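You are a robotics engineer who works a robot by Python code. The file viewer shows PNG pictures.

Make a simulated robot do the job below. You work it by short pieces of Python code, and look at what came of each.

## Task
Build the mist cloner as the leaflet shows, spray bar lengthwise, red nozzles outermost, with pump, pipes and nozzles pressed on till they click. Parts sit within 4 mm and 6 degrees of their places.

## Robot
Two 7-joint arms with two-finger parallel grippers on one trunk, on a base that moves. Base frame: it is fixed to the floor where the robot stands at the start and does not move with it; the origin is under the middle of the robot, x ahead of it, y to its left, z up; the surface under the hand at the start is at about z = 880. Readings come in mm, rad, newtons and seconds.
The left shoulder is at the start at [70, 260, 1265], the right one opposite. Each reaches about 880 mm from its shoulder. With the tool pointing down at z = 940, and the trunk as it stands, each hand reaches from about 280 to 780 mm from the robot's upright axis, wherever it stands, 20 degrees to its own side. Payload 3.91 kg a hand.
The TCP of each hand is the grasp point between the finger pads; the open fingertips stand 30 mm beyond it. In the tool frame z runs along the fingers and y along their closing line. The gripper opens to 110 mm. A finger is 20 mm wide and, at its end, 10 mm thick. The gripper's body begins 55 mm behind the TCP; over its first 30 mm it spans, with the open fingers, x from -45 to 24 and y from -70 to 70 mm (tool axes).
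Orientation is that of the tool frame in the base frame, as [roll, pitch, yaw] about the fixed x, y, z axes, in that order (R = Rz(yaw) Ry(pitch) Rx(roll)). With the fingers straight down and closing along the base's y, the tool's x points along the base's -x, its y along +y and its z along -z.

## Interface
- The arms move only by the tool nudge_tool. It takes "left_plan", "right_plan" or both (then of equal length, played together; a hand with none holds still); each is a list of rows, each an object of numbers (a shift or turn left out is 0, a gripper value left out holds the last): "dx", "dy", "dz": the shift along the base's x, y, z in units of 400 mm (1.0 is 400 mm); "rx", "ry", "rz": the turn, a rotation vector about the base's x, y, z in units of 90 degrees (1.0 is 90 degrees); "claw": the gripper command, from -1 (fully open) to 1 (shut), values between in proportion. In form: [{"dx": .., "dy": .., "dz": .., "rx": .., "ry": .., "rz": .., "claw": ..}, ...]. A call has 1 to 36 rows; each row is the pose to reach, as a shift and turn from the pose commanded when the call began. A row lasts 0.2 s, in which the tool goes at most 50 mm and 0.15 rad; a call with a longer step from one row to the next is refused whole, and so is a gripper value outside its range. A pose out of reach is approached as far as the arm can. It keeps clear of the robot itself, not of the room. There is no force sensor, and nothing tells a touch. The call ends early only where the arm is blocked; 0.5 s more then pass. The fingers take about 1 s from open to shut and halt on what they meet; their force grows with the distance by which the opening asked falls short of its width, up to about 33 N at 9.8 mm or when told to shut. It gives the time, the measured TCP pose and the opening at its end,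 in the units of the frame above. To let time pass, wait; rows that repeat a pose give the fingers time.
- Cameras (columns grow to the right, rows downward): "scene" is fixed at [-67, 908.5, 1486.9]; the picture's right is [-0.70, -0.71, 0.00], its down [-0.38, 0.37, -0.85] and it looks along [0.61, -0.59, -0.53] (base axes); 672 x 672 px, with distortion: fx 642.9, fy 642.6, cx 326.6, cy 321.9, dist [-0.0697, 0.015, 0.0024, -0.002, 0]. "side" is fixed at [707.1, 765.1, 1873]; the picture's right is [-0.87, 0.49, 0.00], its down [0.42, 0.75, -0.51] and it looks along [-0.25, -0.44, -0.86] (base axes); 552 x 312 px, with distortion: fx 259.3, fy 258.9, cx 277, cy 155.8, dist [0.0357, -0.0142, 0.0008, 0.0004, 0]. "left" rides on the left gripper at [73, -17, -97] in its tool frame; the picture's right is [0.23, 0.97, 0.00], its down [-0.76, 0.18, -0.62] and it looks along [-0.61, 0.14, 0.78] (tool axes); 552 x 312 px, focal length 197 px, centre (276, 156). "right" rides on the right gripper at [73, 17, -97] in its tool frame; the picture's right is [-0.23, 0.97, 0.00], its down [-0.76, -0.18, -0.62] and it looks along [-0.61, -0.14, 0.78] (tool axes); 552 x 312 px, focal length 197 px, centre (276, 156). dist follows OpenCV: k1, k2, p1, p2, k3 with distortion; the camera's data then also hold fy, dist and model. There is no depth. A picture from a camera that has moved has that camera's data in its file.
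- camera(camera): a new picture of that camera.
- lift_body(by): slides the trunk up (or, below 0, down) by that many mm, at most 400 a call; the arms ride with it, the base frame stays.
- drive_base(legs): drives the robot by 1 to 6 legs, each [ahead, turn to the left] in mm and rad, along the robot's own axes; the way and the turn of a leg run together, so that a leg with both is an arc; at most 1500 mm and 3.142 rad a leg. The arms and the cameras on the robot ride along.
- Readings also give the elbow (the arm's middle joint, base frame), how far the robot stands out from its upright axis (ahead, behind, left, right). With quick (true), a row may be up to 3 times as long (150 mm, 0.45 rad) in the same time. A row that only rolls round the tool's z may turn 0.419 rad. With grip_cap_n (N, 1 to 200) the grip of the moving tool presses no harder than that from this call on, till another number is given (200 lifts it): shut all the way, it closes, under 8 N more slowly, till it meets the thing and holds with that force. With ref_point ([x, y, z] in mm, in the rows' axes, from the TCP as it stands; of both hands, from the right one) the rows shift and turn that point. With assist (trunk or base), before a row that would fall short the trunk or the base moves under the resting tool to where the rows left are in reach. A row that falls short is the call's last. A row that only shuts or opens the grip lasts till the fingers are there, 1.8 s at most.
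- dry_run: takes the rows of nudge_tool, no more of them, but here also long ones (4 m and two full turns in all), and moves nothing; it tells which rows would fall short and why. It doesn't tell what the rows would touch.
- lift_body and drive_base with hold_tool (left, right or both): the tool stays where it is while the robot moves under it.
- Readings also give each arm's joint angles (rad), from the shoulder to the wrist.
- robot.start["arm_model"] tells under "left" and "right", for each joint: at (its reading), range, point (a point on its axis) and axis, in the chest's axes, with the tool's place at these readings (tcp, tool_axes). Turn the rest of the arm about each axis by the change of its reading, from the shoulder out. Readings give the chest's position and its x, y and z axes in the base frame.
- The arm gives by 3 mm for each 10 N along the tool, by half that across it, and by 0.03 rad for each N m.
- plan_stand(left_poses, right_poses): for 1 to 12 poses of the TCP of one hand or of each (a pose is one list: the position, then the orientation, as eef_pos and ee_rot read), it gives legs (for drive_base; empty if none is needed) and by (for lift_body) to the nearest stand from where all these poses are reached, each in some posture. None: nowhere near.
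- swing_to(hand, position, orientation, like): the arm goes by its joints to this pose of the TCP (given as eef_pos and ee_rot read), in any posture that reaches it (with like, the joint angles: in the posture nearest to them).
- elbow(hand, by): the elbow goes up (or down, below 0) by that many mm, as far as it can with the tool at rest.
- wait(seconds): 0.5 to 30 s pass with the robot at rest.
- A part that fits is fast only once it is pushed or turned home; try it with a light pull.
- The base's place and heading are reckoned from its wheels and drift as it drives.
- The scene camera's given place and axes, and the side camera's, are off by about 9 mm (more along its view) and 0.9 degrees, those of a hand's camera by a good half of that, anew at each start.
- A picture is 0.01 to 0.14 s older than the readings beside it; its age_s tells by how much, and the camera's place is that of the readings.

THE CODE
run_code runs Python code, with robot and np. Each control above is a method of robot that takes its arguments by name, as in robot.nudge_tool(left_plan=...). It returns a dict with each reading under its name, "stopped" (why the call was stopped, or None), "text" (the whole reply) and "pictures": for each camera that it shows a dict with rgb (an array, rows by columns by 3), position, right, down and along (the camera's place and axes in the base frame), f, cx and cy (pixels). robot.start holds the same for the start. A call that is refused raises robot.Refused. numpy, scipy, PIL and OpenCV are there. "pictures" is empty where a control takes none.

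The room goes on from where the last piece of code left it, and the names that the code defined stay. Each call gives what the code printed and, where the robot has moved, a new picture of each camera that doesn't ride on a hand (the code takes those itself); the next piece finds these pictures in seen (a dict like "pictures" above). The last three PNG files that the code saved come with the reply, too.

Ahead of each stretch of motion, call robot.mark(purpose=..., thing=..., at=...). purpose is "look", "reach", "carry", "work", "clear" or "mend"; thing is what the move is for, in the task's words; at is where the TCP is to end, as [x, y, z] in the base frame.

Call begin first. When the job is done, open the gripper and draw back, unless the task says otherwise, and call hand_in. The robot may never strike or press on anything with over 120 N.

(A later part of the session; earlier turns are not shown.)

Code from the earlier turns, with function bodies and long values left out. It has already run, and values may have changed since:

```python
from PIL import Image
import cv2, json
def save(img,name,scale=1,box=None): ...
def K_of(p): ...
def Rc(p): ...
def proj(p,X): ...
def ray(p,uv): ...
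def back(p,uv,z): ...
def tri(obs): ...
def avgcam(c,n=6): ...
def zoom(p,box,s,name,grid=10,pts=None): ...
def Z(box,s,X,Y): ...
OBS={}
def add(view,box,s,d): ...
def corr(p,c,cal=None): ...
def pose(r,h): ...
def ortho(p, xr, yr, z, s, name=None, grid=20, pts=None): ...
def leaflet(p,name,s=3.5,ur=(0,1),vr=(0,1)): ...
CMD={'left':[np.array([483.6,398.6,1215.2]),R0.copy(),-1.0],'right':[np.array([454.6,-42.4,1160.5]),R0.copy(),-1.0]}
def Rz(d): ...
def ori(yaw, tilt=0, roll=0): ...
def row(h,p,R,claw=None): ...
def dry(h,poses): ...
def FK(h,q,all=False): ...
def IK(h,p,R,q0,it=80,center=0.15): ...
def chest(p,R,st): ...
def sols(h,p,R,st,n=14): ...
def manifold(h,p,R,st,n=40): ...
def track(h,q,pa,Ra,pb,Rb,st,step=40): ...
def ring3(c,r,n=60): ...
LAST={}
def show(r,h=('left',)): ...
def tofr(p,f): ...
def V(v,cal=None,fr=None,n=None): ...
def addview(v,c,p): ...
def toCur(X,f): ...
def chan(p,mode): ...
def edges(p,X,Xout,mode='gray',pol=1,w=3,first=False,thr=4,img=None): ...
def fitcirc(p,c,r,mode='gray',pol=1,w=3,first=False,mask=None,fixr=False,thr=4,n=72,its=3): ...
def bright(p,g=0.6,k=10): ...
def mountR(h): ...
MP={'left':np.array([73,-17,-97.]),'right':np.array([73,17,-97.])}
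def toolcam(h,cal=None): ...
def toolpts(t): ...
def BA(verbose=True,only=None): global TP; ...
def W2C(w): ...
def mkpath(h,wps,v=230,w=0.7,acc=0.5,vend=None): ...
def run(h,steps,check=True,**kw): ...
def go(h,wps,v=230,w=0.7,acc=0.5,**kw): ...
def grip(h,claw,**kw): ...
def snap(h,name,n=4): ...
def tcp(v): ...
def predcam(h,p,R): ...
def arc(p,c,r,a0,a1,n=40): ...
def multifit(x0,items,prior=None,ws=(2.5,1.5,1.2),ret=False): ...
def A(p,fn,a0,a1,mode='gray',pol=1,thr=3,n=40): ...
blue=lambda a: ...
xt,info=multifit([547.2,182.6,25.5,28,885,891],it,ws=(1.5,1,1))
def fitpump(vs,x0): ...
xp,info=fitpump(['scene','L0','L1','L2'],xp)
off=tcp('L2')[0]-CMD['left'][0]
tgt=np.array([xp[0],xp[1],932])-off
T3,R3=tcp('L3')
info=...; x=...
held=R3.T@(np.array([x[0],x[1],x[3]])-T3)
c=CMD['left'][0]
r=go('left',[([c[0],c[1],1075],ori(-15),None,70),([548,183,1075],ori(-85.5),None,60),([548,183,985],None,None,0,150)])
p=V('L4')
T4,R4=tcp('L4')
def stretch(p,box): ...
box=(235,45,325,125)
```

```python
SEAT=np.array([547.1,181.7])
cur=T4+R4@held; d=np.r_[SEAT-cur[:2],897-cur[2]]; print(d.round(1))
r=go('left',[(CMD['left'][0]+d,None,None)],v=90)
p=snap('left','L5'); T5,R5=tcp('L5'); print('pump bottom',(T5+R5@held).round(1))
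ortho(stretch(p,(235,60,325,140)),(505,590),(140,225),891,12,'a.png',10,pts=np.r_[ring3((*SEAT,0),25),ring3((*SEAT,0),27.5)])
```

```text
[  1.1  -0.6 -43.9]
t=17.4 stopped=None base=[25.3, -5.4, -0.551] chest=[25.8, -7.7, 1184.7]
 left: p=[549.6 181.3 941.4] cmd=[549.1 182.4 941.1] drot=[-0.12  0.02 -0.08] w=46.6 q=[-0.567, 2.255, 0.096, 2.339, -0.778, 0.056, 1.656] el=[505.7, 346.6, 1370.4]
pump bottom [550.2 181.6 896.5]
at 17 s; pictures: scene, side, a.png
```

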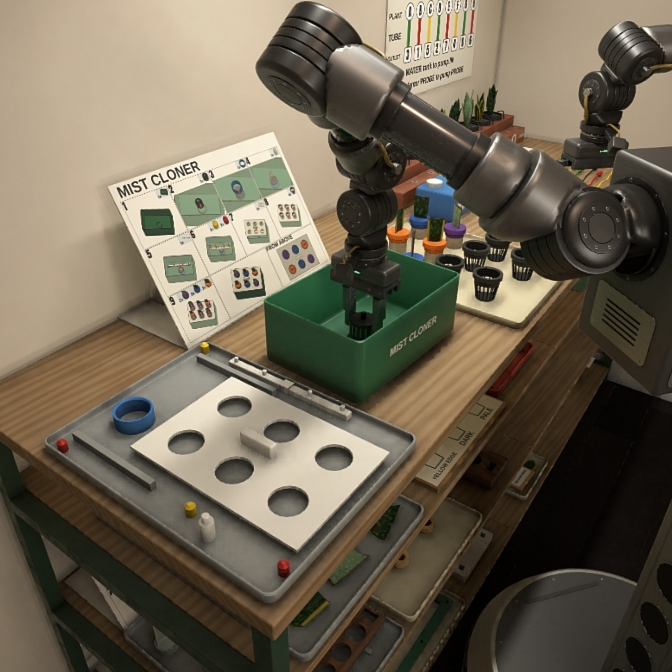

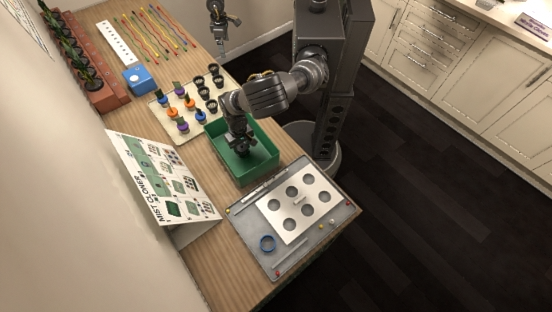

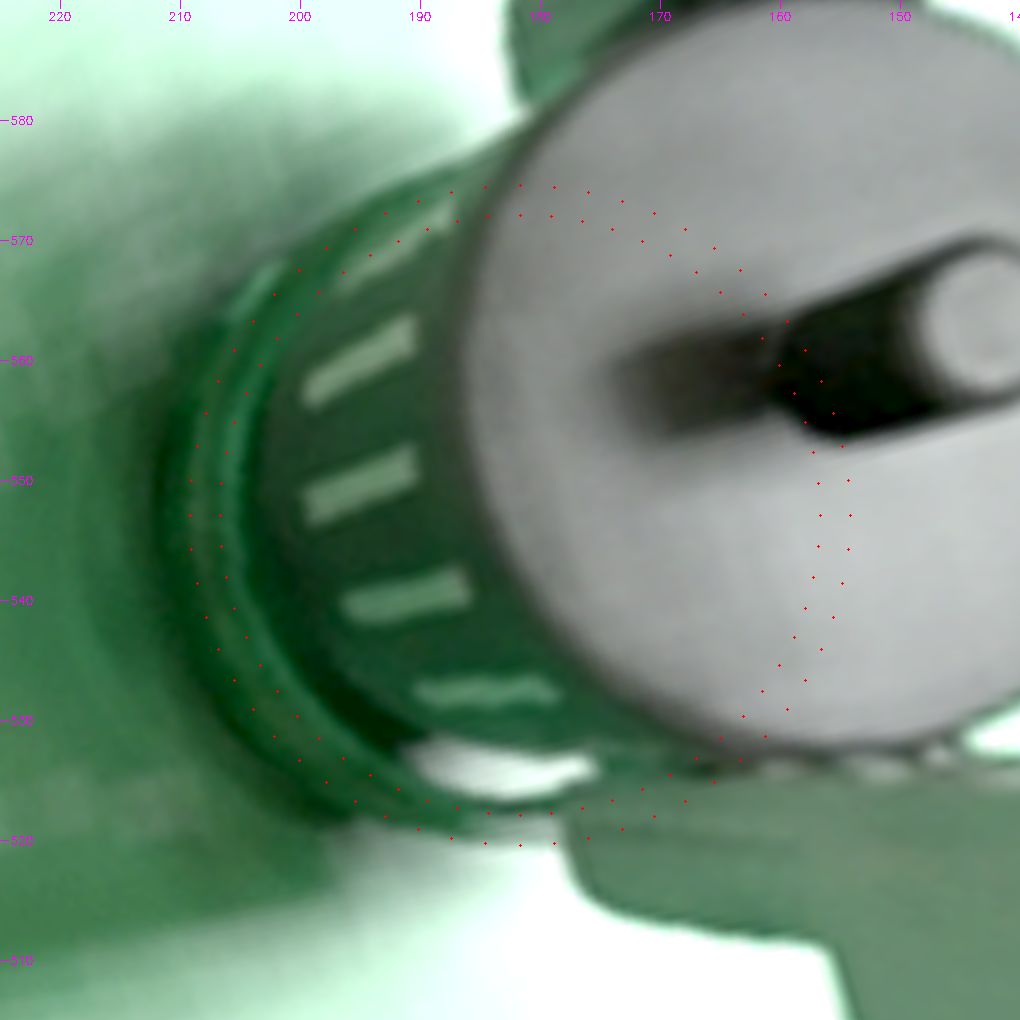

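```python
def here(h='left'):
    p=robot.camera(camera=h)['pictures'][h]; t,R=pose(LAST['r'],h)
    return 0.5*(t+p['position']-R@MP[h]),R
r=go('left',[(CMD['left'][0]+[-2.8,0.1,-2.5],None,None)],v=40)
T,R=here(); cur=T+R@held; print('pump bottom',cur.round(1))
if np.linalg.norm(cur[:2]-SEAT)<1.3:
    robot.mark(purpose='work',thing='pump',at=[547,182,930])
    d=np.r_[(SEAT-cur[:2])*0.7,0]
    r=go('left',[(CMD['left'][0]+d+[0,0,-2],None,None,1),(CMD['left'][0]+d+[0,0,882-cur[2]],None,None)],v=20)
    T,R=here(); print('pump bottom',(T+R@held).round(1))
    p=snap('left','L6'); zoom(bright(p,0.7,6),(200,60,360,190),7,'a.png',20)
```

```text
t=18.1 stopped=None base=[25.3, -5.4, -0.551] chest=[25.7, -7.6, 1184.7]
 left: p=[545.9 182.1 939.9] cmd=[546.3 182.5 938.6] drot=[-0.12  0.02 -0.08] w=46.6 q=[-0.571, 2.253, 0.096, 2.349, -0.777, 0.042, 1.662] el=[507.1, 343.5, 1370.5]
pump bottom [546.3 182.3 894.9]
t=19.5 stopped=None base=[25.3, -5.4, -0.551] chest=[23.4, -5.6, 1185.2]
 left: p=[547.7 181.4 930.4] cmd=[546.8 182.1 925.7] drot=[-0.12  0.08 -0.08] w=46.6 q=[-0.611, 2.25, 0.105, 2.335, -0.764, 0.023, 1.655] el=[512.4, 342.5, 1363.5]
pump bottom [548.5 181.2 885.4]
at 20 s; pictures: scene, side, a.png
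```

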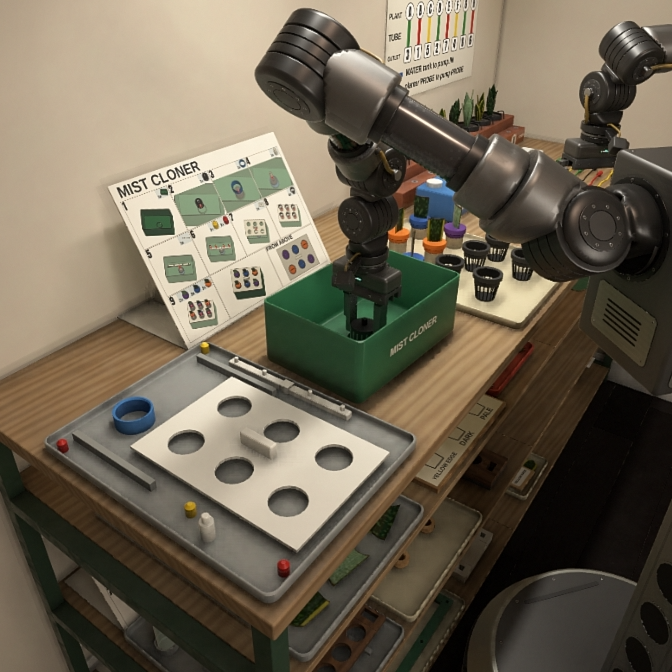

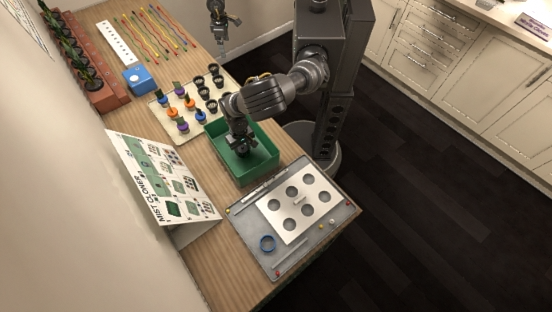

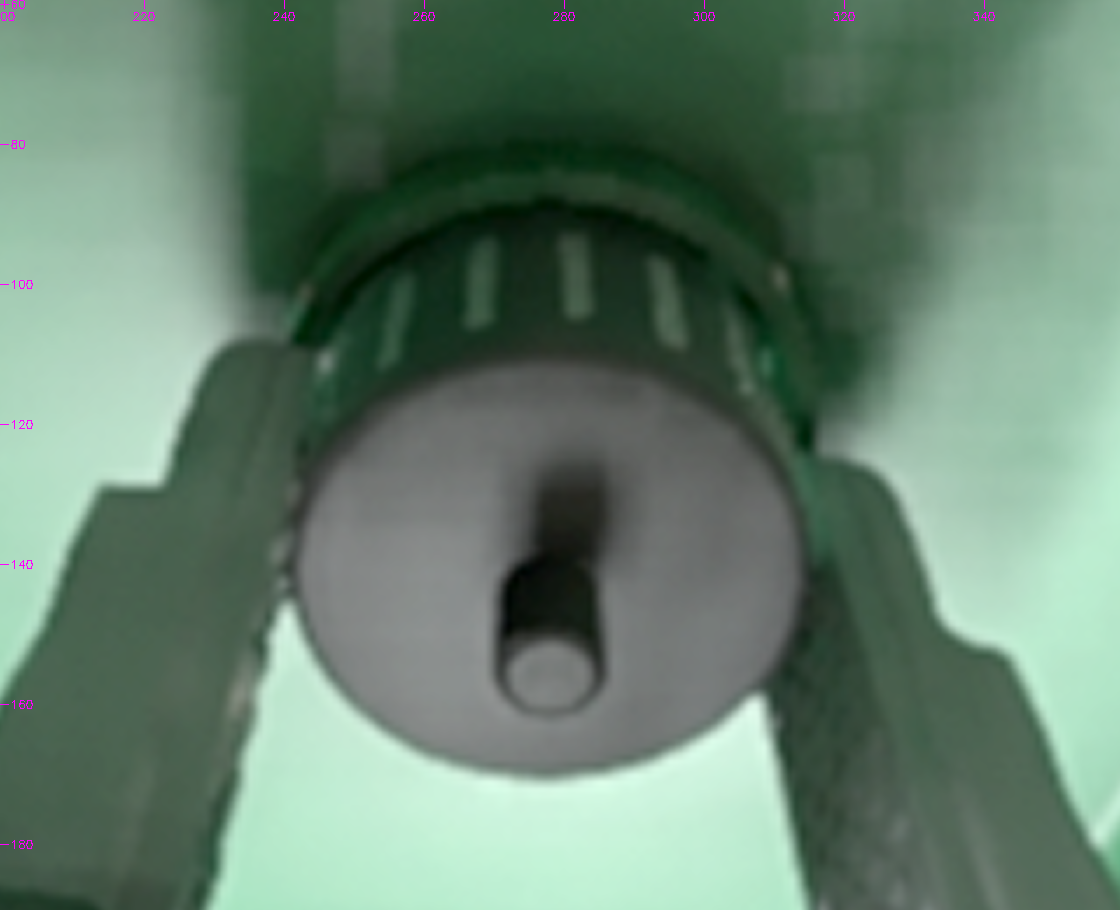

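```python
def flow(pa,pb,boxes):
    out=[]
    for b in boxes:
        a=cv2.GaussianBlur(chan(pa,'gray').astype(np.float32),(0,0),0.7); c=cv2.GaussianBlur(chan(pb,'gray').astype(np.float32),(0,0),0.7)
        M=np.array([[1,0,b[0]],[0,1,b[1]]],np.float32)
        try:
            cc,M=cv2.findTransformECC(a[b[1]:b[3],b[0]:b[2]].copy(),c,M,cv2.MOTION_TRANSLATION,(3,80,1e-6),None,1); out.append((round(float(M[0,2]-b[0]),2),round(float(M[1,2]-b[1]),2),round(cc,3)))
        except Exception as e: out.append(None)
    return out
c=CMD['left'][0].copy()
r=go('left',[([c[0],c[1],922.7],None,None)],v=15); p7=snap('left','L7'); print(tcp('L7')[0].round(1))
r=go('left',[([c[0],c[1],932.5],None,None)],v=25); p8=snap('left','L8'); print(tcp('L8')[0].round(1))
bx=[(255,76,300,90),(265,135,292,165),(440,60,552,180),(20,20,110,150)]
print('6->7',flow(V('L6'),p7,bx)); print('6->8',flow(V('L6'),p8,bx))
a=zoom(bright(p7,0.7,6),(225,65,335,180),5.5,None,20); b=zoom(bright(p8,0.7,6),(225,65,335,180),5.5,None,20); Image.fromarray(np.hstack([a,b])).save('a.png')
```

```text
t=20.0 stopped=None base=[25.3, -5.4, -0.551] chest=[23.8, -7.0, 1185.3]
 left: p=[547.7 181.4 930.4] cmd=[546.8 182.1 922.7] drot=[-0.12  0.02 -0.08] w=46.6 q=[-0.613, 2.25, 0.105, 2.334, -0.764, 0.024, 1.653] el=[512.4, 342.5, 1363.5]
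[548.5 181.2 931. ]
t=21.0 stopped=None base=[25.4, -5.4, -0.551] chest=[25.9, -7.2, 1183.6]
 left: p=[547.7 181.4 930.4] cmd=[546.8 182.1 932.5] drot=[-0.12  0.08 -0.08] w=46.6 q=[-0.604, 2.25, 0.101, 2.344, -0.768, 0.021, 1.66] el=[510.4, 344.9, 1366.2]
[548.5 181.1 931. ]
6->7 [(0.04, -0.13, 0.975), (0.01, 0.04, 1.0), (0.01, -0.03, 1.0), (-0.02, 0.04, 0.995)]
6->8 [(0.04, -0.08, 0.99), (-0.0, 0.02, 1.0), (0.01, 0.06, 1.0), (0.06, -0.42, 0.997)]
at 21 s; pictures: scene, side, a.png
```

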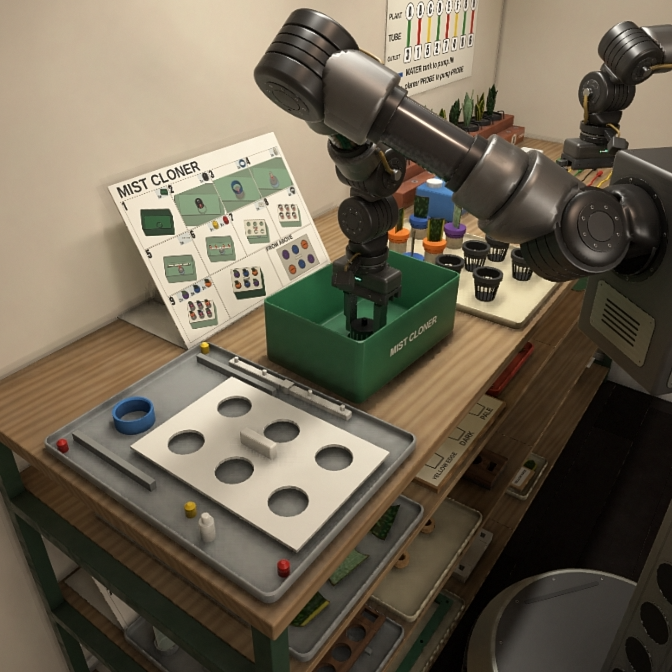

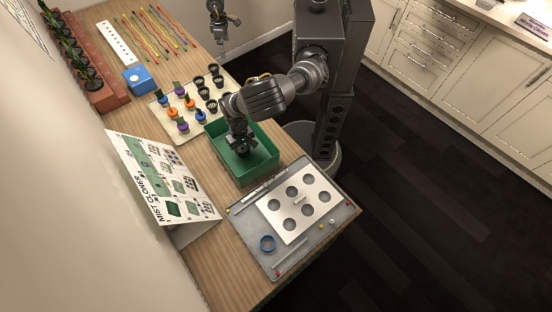

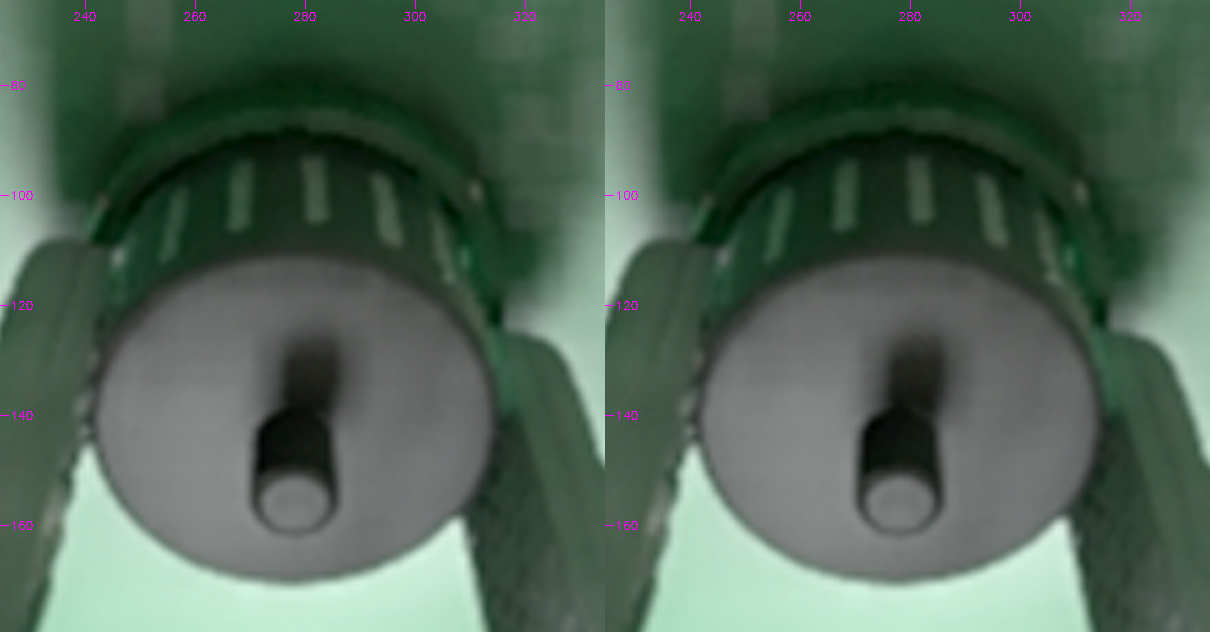

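```python
robot.mark(purpose='clear',thing='pump',at=[547,182,1045])
c=CMD['left'][0].copy()
r=run('left',[(c+[0,0,-1.5],CMD['left'][1],W2C(72))]*3,check=False)
robot.mark(purpose='reach',thing='blue sleeve',at=[645.5,575.8,928])
r=go('left',[([c[0],c[1],1060],None,None,50),([600,400,1060],ori(-35),None,100),([645.5,576.3,1000],ori(0),None,50),([645.5,576.3,929.5],None,None,0,120)])
p=snap('left','L9'); save(p['rgb'],'a.png',2.4); T,R=tcp('L9'); print(T.round(1))
def fitsleeve(p,x0,a=70):
    return multifit(x0,[A(p,lambda x:(x[0],x[1],x[4],x[2]),180-a,180+a,blue,-1),A(p,lambda x:(x[0],x[1],x[3],x[2]),-55,55,blue,-1)],prior=[5,5,.3,.5,.5])
x,info=fitsleeve(p,[645.5,575.8,28.2,885.5,909.5]); print(x.round(1),info)
```

```text
t=21.7 stopped=None base=[25.3, -5.4, -0.551] chest=[25.8, -6.7, 1184.6]
 left: p=[546.2 181.5 930.9] cmd=[546.8 182.1 931. ] drot=[-0.12  0.08 -0.08] w=71.4 q=[-0.604, 2.246, 0.099, 2.34, -0.768, 0.021, 1.655] el=[513.1, 341.7, 1364.4]
t=25.7 stopped=None base=[25.3, -5.4, -0.551] chest=[25.6, -7.0, 1186.3]
 left: p=[646.1 577.  929.2] cmd=[645.5 576.3 929.5] drot=[-0.09 -0.11  0.03] w=71.4 q=[0.023, 1.874, -0.763, 1.169, -0.974, 0.557, 1.77] el=[431.8, 477.9, 1278.6]
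[646.3 577.3 929.4]
[644.6 577.2  28.4 887.4 909.4] [(40, 0.01), (40, 0.01)]
at 26 s; pictures: scene, side, a.png
```

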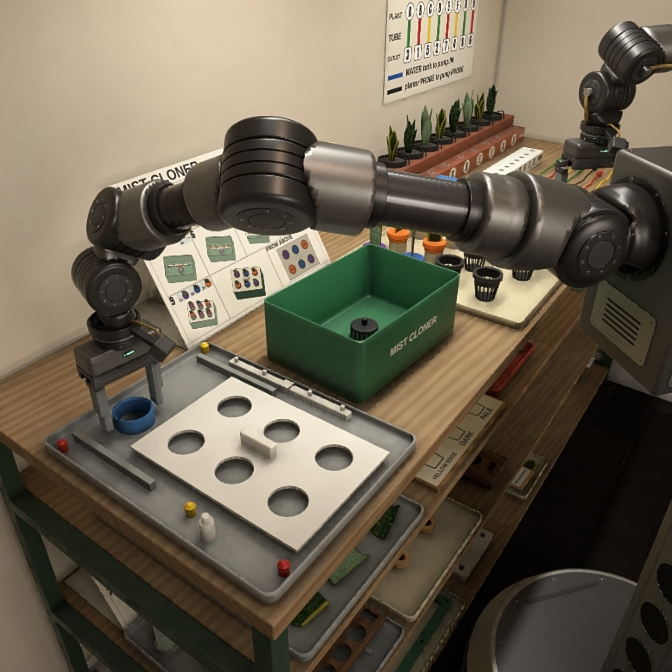

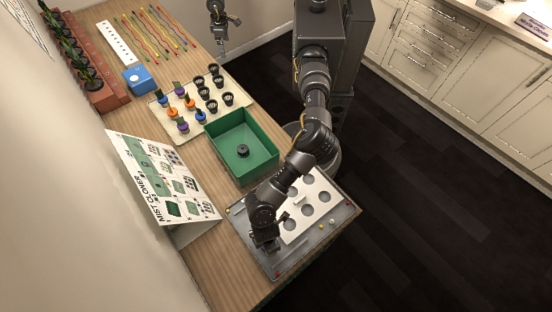

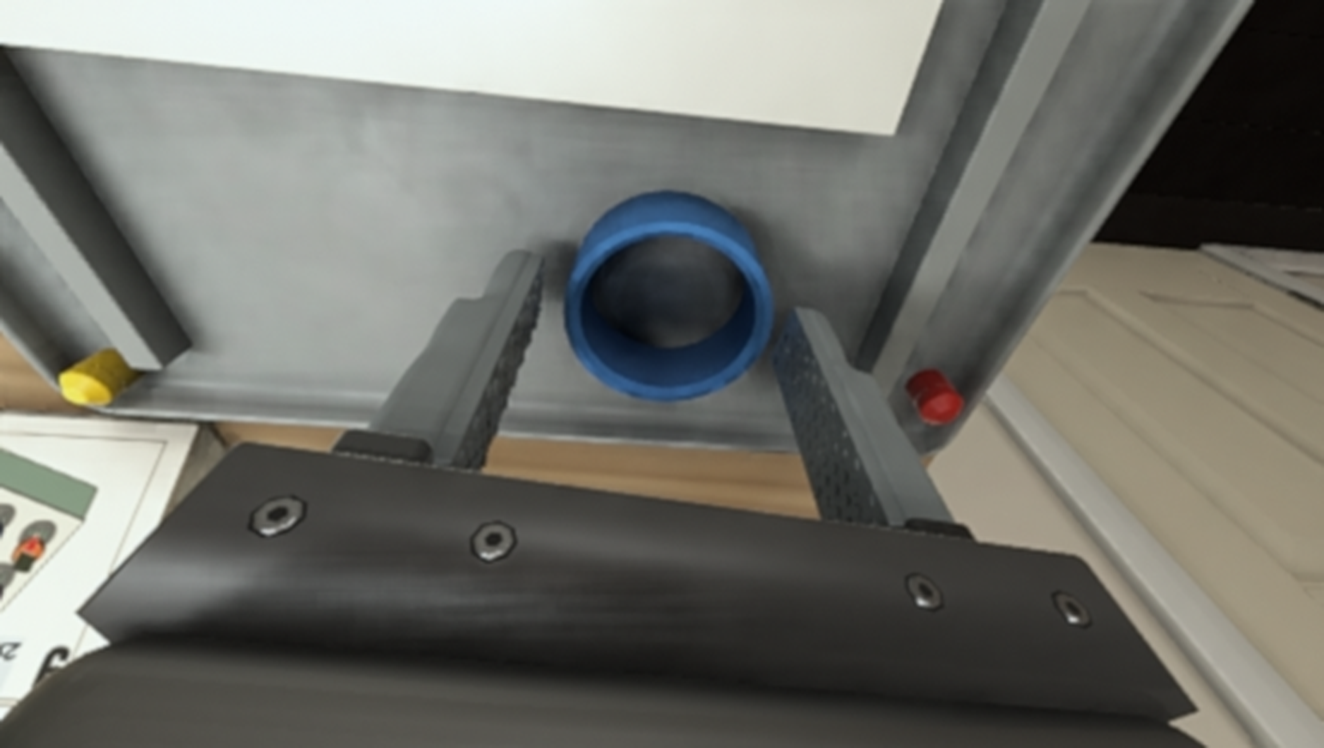

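```python
add('L9',(0,0),2.4,dict(lid_pp=(893,135)))
r=grip('left',1.0)
p=snap('left','L10'); T,R=tcp('L10'); x,info=fitsleeve(p,[644.6,577.2,28.4,887,909.4],60); print(x.round(1),info)
held=R.T@(np.array([x[0],x[1],886.3])-T); print('held',held.round(1))
PUMP=np.array([547.3,181.4])
robot.mark(purpose='carry',thing='blue sleeve',at=[547,181,934])
c=CMD['left'][0]; Rt=ori(-85.5); tg=np.r_[PUMP,934]-Rt@held
r=go('left',[([c[0],c[1],1065],ori(-5),None,70),([tg[0],tg[1],1075],Rt,None,60),(tg+[0,0,25],None,None,10,150),(tg,None,None,0,60)])
if r:
    p=snap('left','L11'); T,R=tcp('L11'); print('sleeve bottom',(T+R@held).round(1))
    zoom(bright(p,0.8,3.3),(200,50,360,180),7,'a.png',20,pts=proj(p,np.r_[ring3((*PUMP,920),23.3),ring3((*PUMP,931),4,16),ring3((*PUMP,891),27.5)]))
```

```text
t=26.9 stopped=None base=[25.3, -5.4, -0.551] chest=[25.7, -7.2, 1186.3]
 left: p=[646.6 576.2 930.6] cmd=[645.5 576.3 929.5] drot=[-0.09 -0.11  0.03] w=55.1 q=[0.019, 1.876, -0.759, 1.168, -0.976, 0.559, 1.768] el=[431.8, 477.9, 1278.6]
[646.2 576.2  28.9 887.2 909.3] [(40, 0.01), (40, 0.0)]
held [ 0.6  0.3 44.9]
t=31.4 stopped=None base=[25.3, -5.4, -0.551] chest=[24.8, -5.7, 1185.5]
 left: p=[545.8 180.6 979.3] cmd=[547.1 180.8 978.9] drot=[-0.01  0.09  0.1 ] w=55.1 q=[-0.44, 2.272, 0.099, 2.363, -0.833, 0.159, 1.681] el=[484.0, 353.7, 1395.3]
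sleeve bottom [545.7 181.1 934.6]
at 31 s; pictures: scene, side, a.png
```

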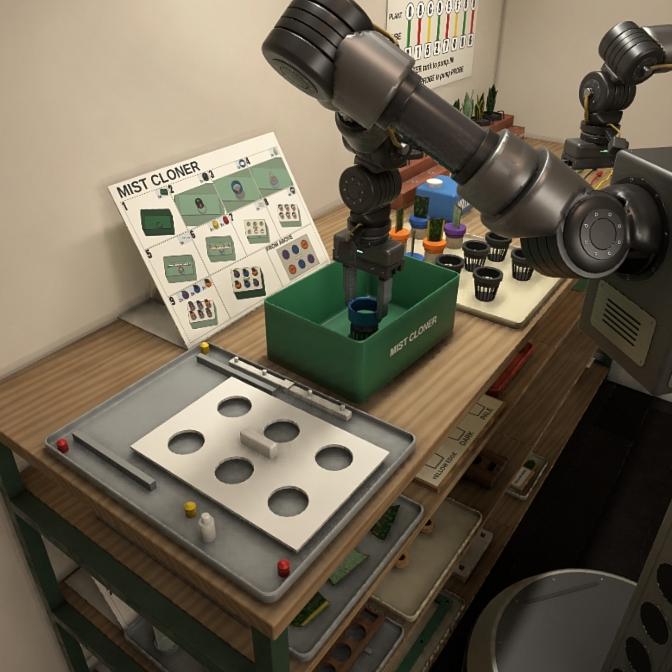

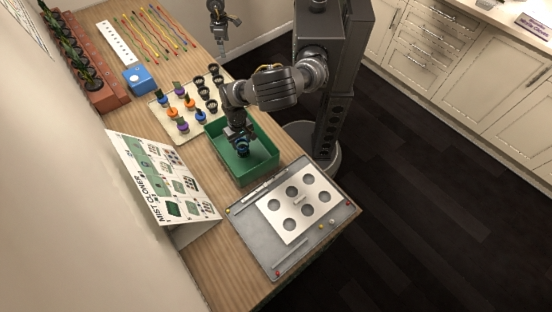

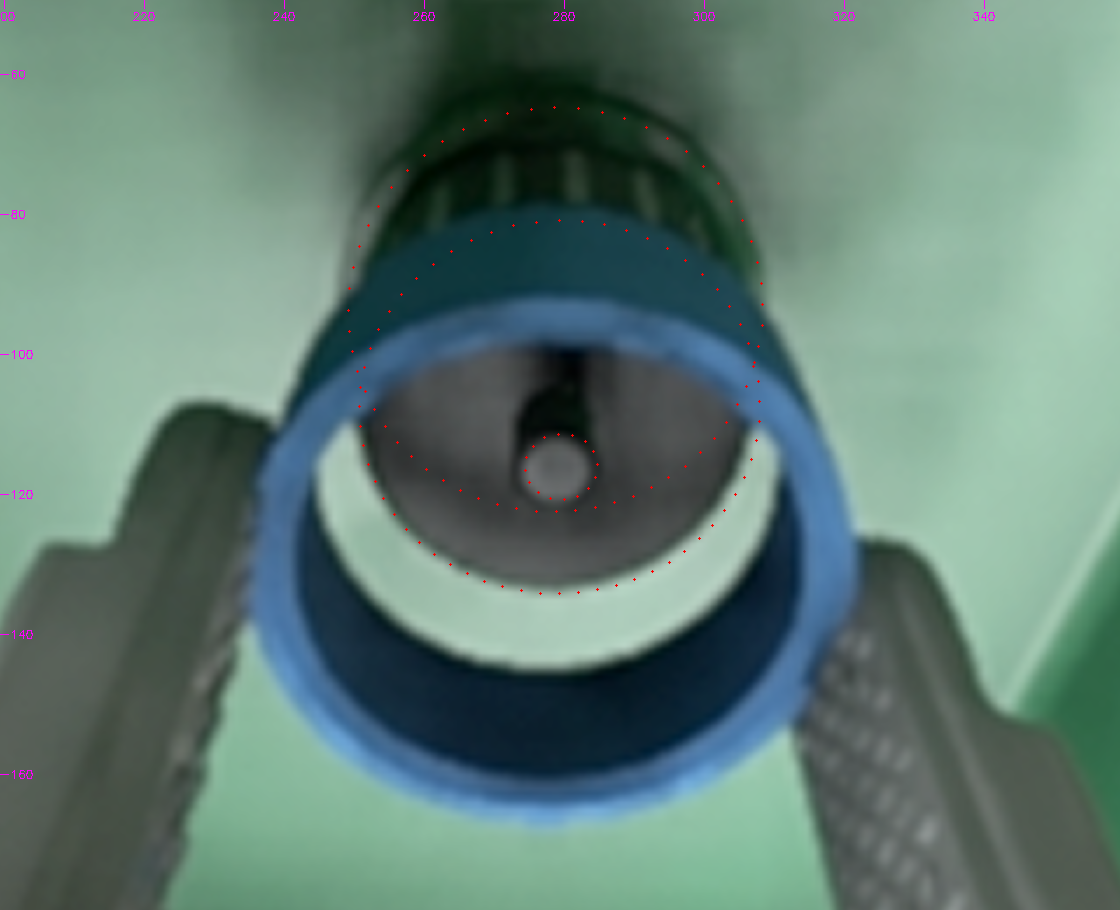

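```python
PUMP=np.array([546.9,181.4])
def state(h='left'):
    T,R=here(h); return T+R@held
r=go('left',[(CMD['left'][0]+[0.9,0.3,-11.5],None,None)],v=40); cur=state(); print(cur.round(1))
if np.linalg.norm(cur[:2]-PUMP)<1.6:
    d=np.r_[(PUMP-cur[:2])*0.7,0]; c=CMD['left'][0]
    r=go('left',[(c+d+[0,0,-2],None,None,1),(c+d+[0,0,890.3-cur[2]],None,None)],v=35); print(state().round(1))
    p=snap('left','L12'); zoom(bright(p,0.8,3.3),(200,50,360,180),7,'a.png',20)
```

```text
t=32.4 stopped=None base=[25.3, -5.4, -0.551] chest=[24.8, -5.7, 1185.5]
 left: p=[548.2 181.2 966. ] cmd=[548.  181.1 967.4] drot=[-0.01  0.09  0.1 ] w=55.1 q=[-0.482, 2.262, 0.101, 2.353, -0.822, 0.127, 1.67] el=[490.5, 351.1, 1388.2]
[548.6 181.8 922.2]
at 32 s; pictures: scene, side
```

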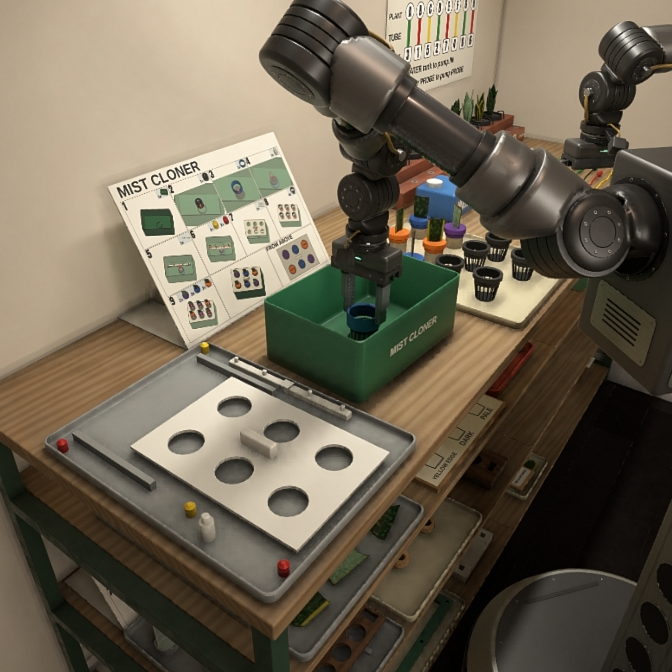

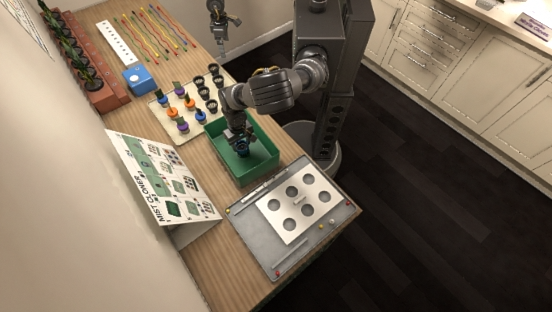

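```python
p=snap('left','L12'); T,R=tcp('L12')
x,info=multifit([*PUMP,23.3,920],[A(p,lambda x:(x[0],x[1],x[3],x[2]),125,235)],prior=[5,5,.2,.2]); print('pump',x.round(1),info,'sleeve',(T+R@held).round(1))
zoom(bright(p,0.8,3.3),(200,50,360,180),7,'a.png',20,pts=proj(p,np.r_[ring3((*PUMP,920),23.3),ring3((*PUMP,931),4,16),ring3(T+R@held,24.5)]))
```

```text
pump [547.1 182.2  23.1 920. ] [(40, 0.01)] sleeve [548.6 181.9 922.1]
at 32 s; pictures: a.png
```

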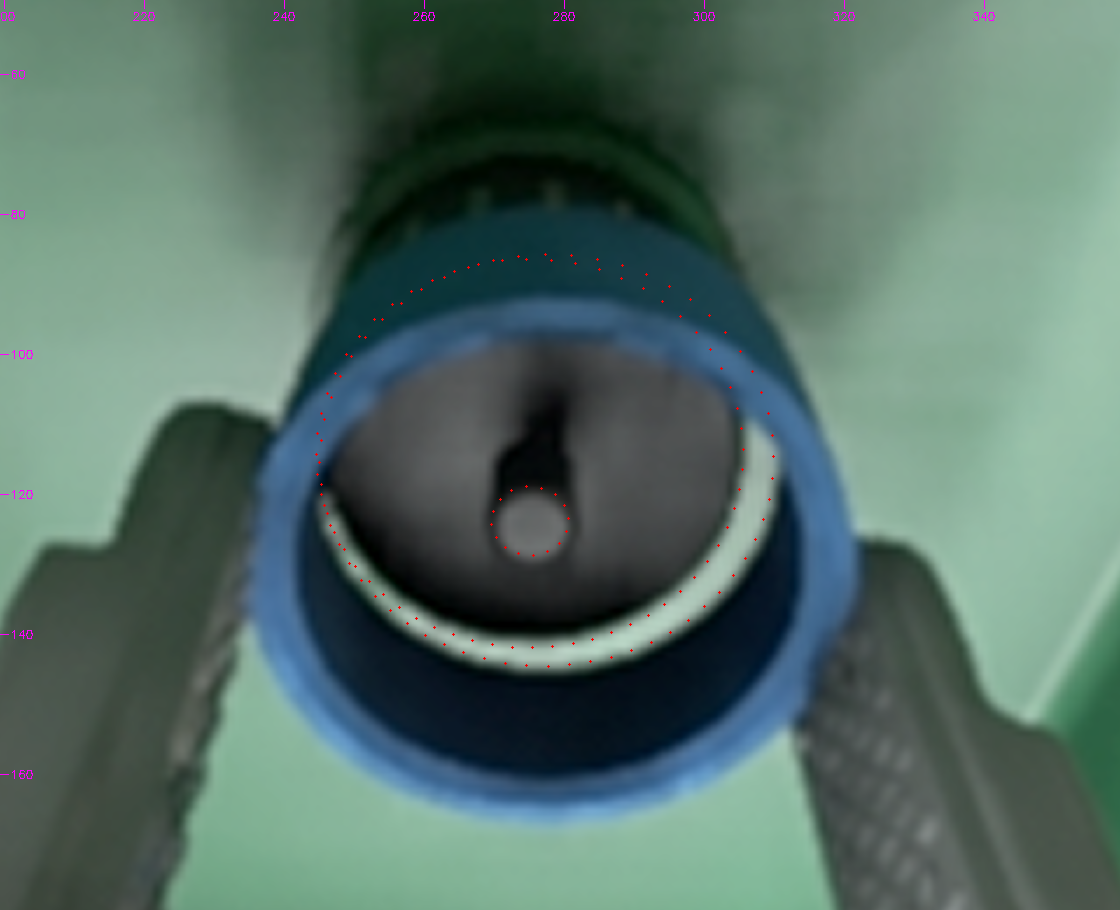

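```python
c=CMD['left'][0]; d=np.array([-1.3,-0.2,0])
r=go('left',[(c+d+[0,0,-1],None,None,1,10),(c+d+[0,0,890.3-922.1],None,None)],v=35); print(state().round(1))
p=snap('left','L13'); zoom(bright(p,0.8,3.3),(200,50,360,180),7,'a.png',20)
```

```text
t=34.2 stopped=None base=[25.3, -5.4, -0.551] chest=[24.4, -5.7, 1185.6]
 left: p=[548.1 179.6 936.8] cmd=[546.7 180.9 935.6] drot=[ 0.07 -0.14  0.15] w=55.1 q=[-0.593, 2.248, 0.12, 2.344, -0.789, 0.038, 1.67] el=[509.6, 343.8, 1365.4]
[548.2 180.5 892.6]
at 34 s; pictures: scene, side, a.png
```

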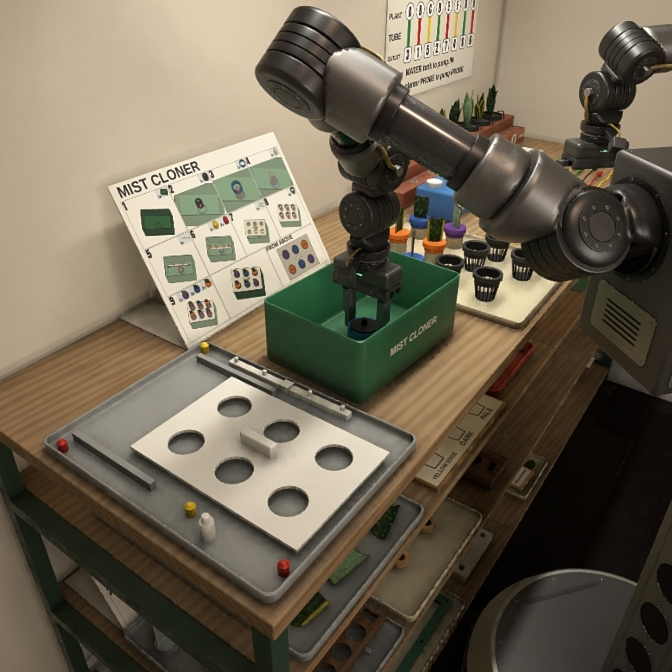

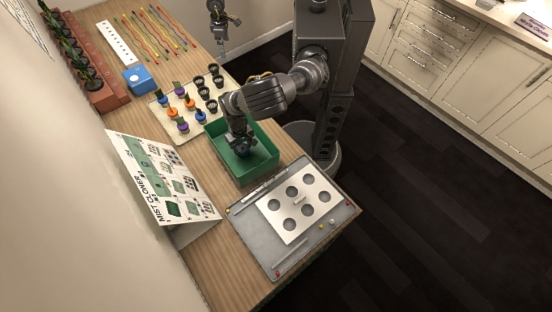

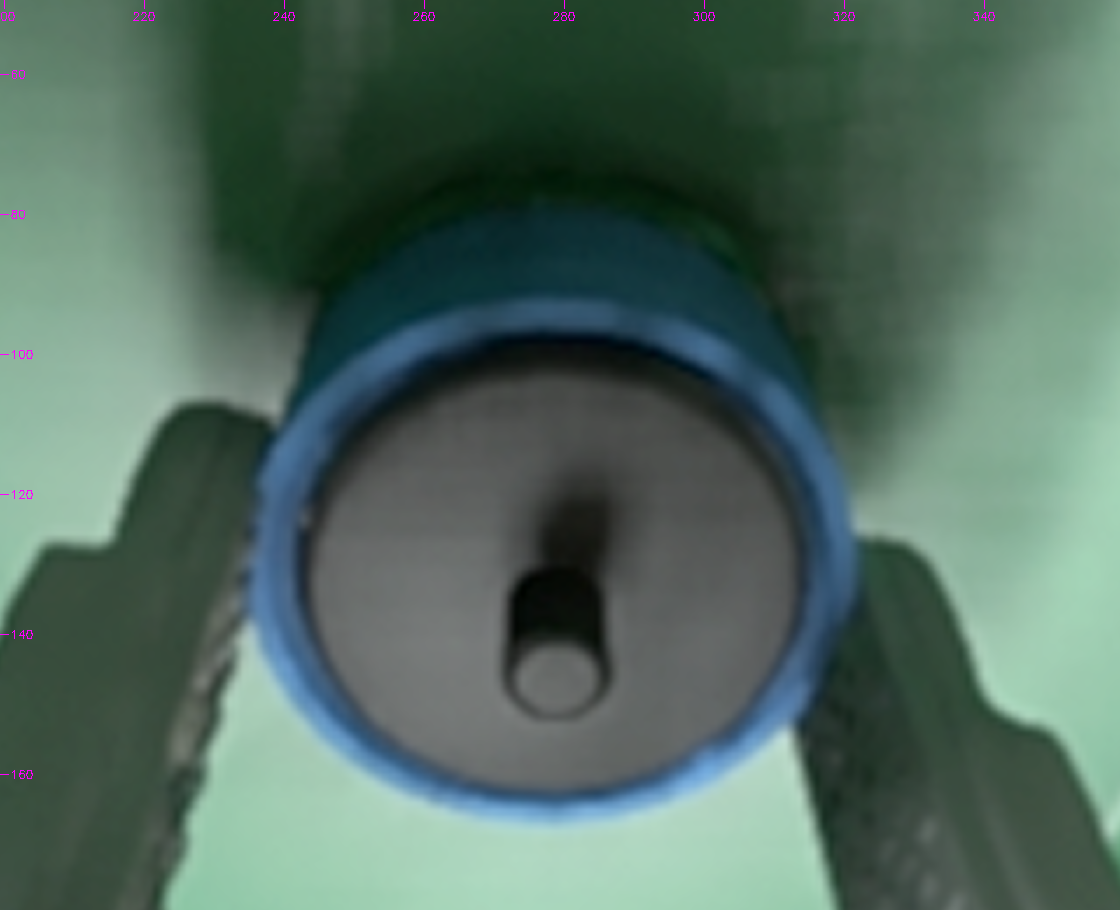

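```python
robot.mark(purpose='clear',thing='blue sleeve',at=[547,181,1050])
c=CMD['left'][0].copy()
r=run('left',[(c+[0,0,1],CMD['left'][1],W2C(72))]*3,check=False)
robot.mark(purpose='reach',thing='riser pipe',at=[401,628.6,925])
r=go('left',[([c[0],c[1],1060],None,None,50),([530,430,1060],None,W2C(36),150),([401.2,628.8,1010],ori(-82.5),None,50),([401.2,628.8,926],None,None,0,110)])
if r:
    p=snap('left','L14'); save(p['rgb'],'a.png',2.4); T,R=tcp('L14'); print(T.round(1))
    zoom(p,(235,85,325,185),9,'b.png',10,pts=proj(p,np.r_[ring3((401.2,628.6,920.8),4.5,16),ring3((401.2,628.6,886),9,24)]))
```

```text
t=34.8 stopped=None base=[25.3, -5.4, -0.551] chest=[25.0, -5.7, 1185.4]
 left: p=[545.  178.9 935.1] cmd=[546.7 180.9 936.6] drot=[ 0.07 -0.14  0.15] w=72.2 q=[-0.593, 2.246, 0.119, 2.349, -0.787, 0.031, 1.674] el=[510.2, 344.8, 1366.4]
t=39.3 stopped=None base=[25.3, -5.4, -0.551] chest=[25.8, -8.5, 1185.0]
 left: p=[400.2 627.7 923.2] cmd=[401.2 628.8 926. ] drot=[ 0.09  0.22 -0.33] w=36.5 q=[0.909, 2.299, -1.726, 1.71, -0.852, 0.332, 0.176] el=[220.6, 530.5, 1322.7]
[400.9 628.1 923.8]
at 39 s; pictures: scene, side, a.png, b.png
```

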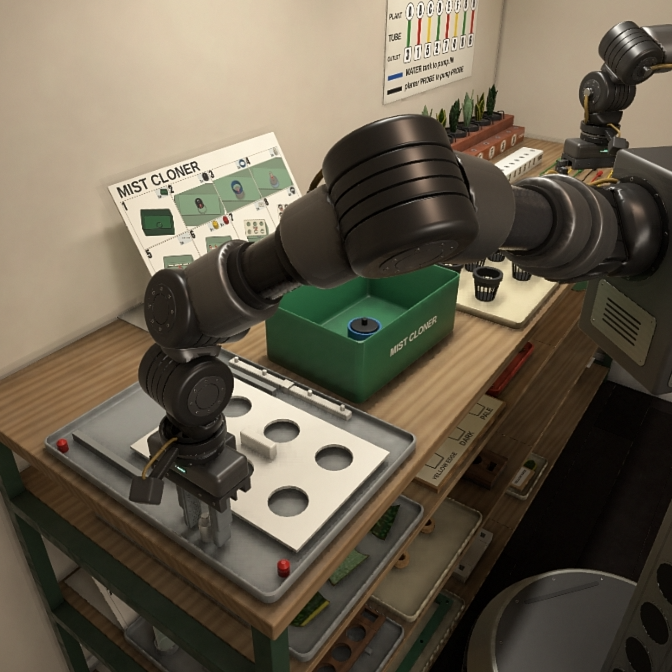

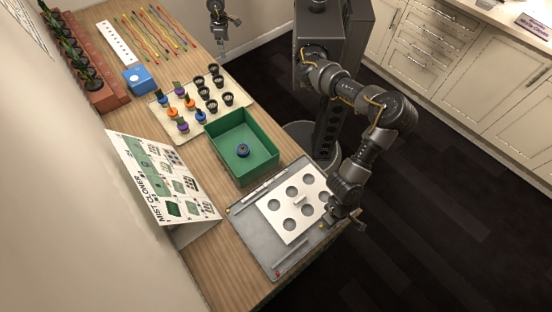

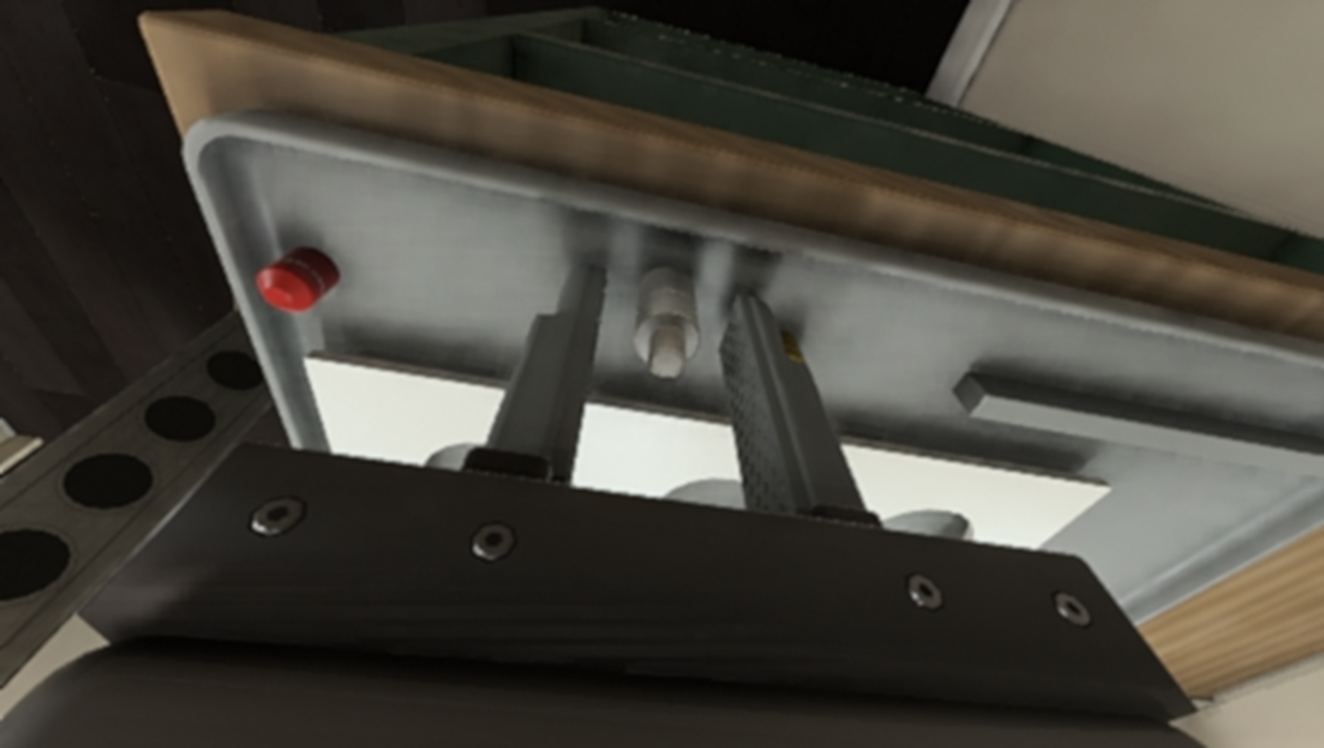

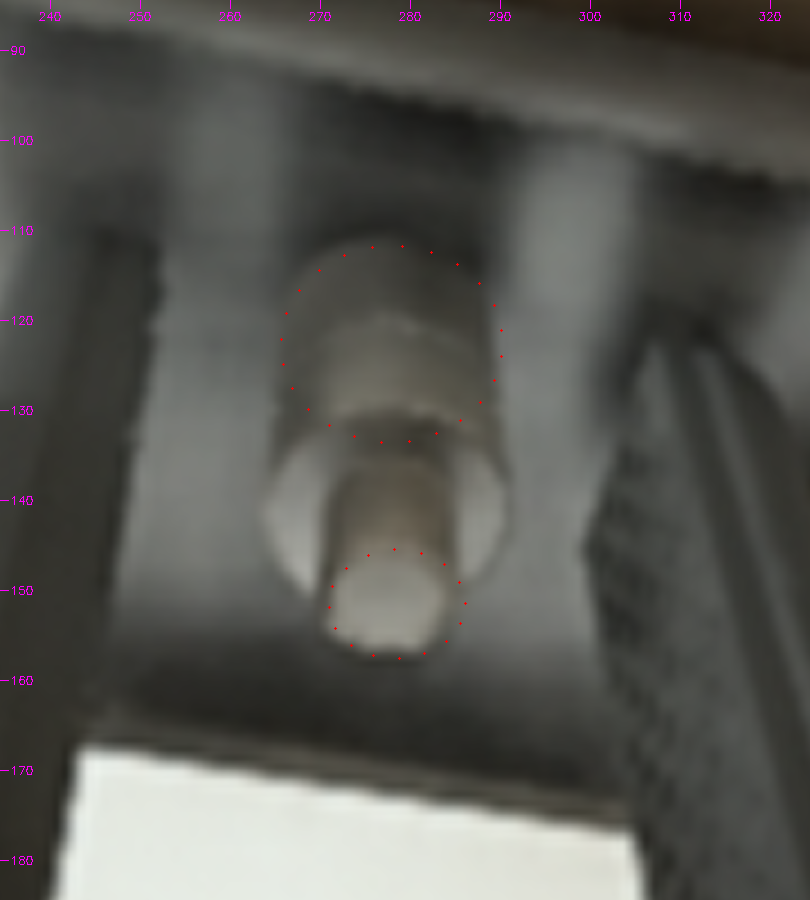

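```python
add('L14',(0,0),2.4,dict(lid_mp=(304,357),lid_pp=(1112,487)))
OBS[('L14','riser')]=Z((235,85),9,387,599)
OBS[('L14','rB')]=Z((0,0),2.4,280,294)
r=grip('left',1.0)
p=snap('left','L15'); 
BA(only=['riser','rB','lid_mp','lid_pp','lid_pm','s1'])
p=V('L15'); T,R=tcp('L15'); print(T.round(1), tcp('L14')[0].round(1))
zoom(stretch(p,(250,100,305,165)),(245,100,315,170),12,'b.png',10)
zoom(V('L1'),(440,10,485,40),18,'a.png',10)
```

```text
t=40.9 stopped=None base=[25.3, -5.4, -0.551] chest=[25.9, -8.5, 1185.0]
 left: p=[400.3 627.6 923.1] cmd=[401.2 628.8 926. ] drot=[ 0.09  0.22 -0.33] w=17.2 q=[0.909, 2.299, -1.726, 1.71, -0.852, 0.332, 0.176] el=[221.4, 530.3, 1325.3]
lid_mp [301.8 578.1 898.4] scene:[ 0.  -0.2] side:[-0.5 -0.1] L14:[-0.1 -0.2]
lid_pm [616.2 418.6 899.4] scene:[-0.1 -0.1] side:[-0.2 -0.1] L0:[ 0.2 -0.5] L1:[-0.  -0.3] L2:[0.4 0.1] L3:[-0.2  0. ]
lid_pp [588.6 617.6 899.5] scene:[-0.4 -0.2] side:[-0.1  0. ] L0:[-0.  -0.4] L1:[-0.7 -0.4] L2:[-0.2 -0.4] L9:[-0.  -0.1] L14:[1.1 0. ]
rB [299.4 601.1 900.9] scene:[-0.3  0.9] side:[ 0.3 -0.1] L14:[0.  0.4]
riser [400.4 629.1 920.7] scene:[ 0.3 -0.2] side:[ 0.4 -0.9] L0:[-0.2  1. ] L1:[0.2 0.5] L14:[-0.2 -0.2]
s1 [644.7 385.9 904.7] scene:[-0.  -0.4] L0:[-0.2  0. ] L1:[ 0.  -0.6] L2:[ 0.1 -0.2] L3:[0.  0.1]
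scene [ 8.2 -6.4 -1.8] [0.5  0.76 0.31]
side [2.6 4.3 0.2] [-0.65  0.42  0.05]
left [-1.4 -1.4  6.7] [0.13 0.15 0.43]
right [-1.1  0.4 -2.8] [-0.22 -0.04 -0.17]
{'S0': array([ 1.13,  1.23, -0.84])} TP [ 23.2 -63.2  45.2  24.8   9.   29.5  55.3   0.1]
VN {'L2': [-0.0, -0.1, 0.1, -0.0, 0.0, 0.0], 'L3': [-0.2, 0.2, -0.1, -0.0, -0.0, -0.0], 'L9': [-0.1, -0.1, -0.0, 0.0, -0.0, -0.0], 'L14': [0.1, -0.0, -0.5, -0.0, 0.1, -0.0]}
[401.  628.  923.7] [401.  628.5 924.2]
at 41 s; pictures: scene, side, b.png, a.png
```

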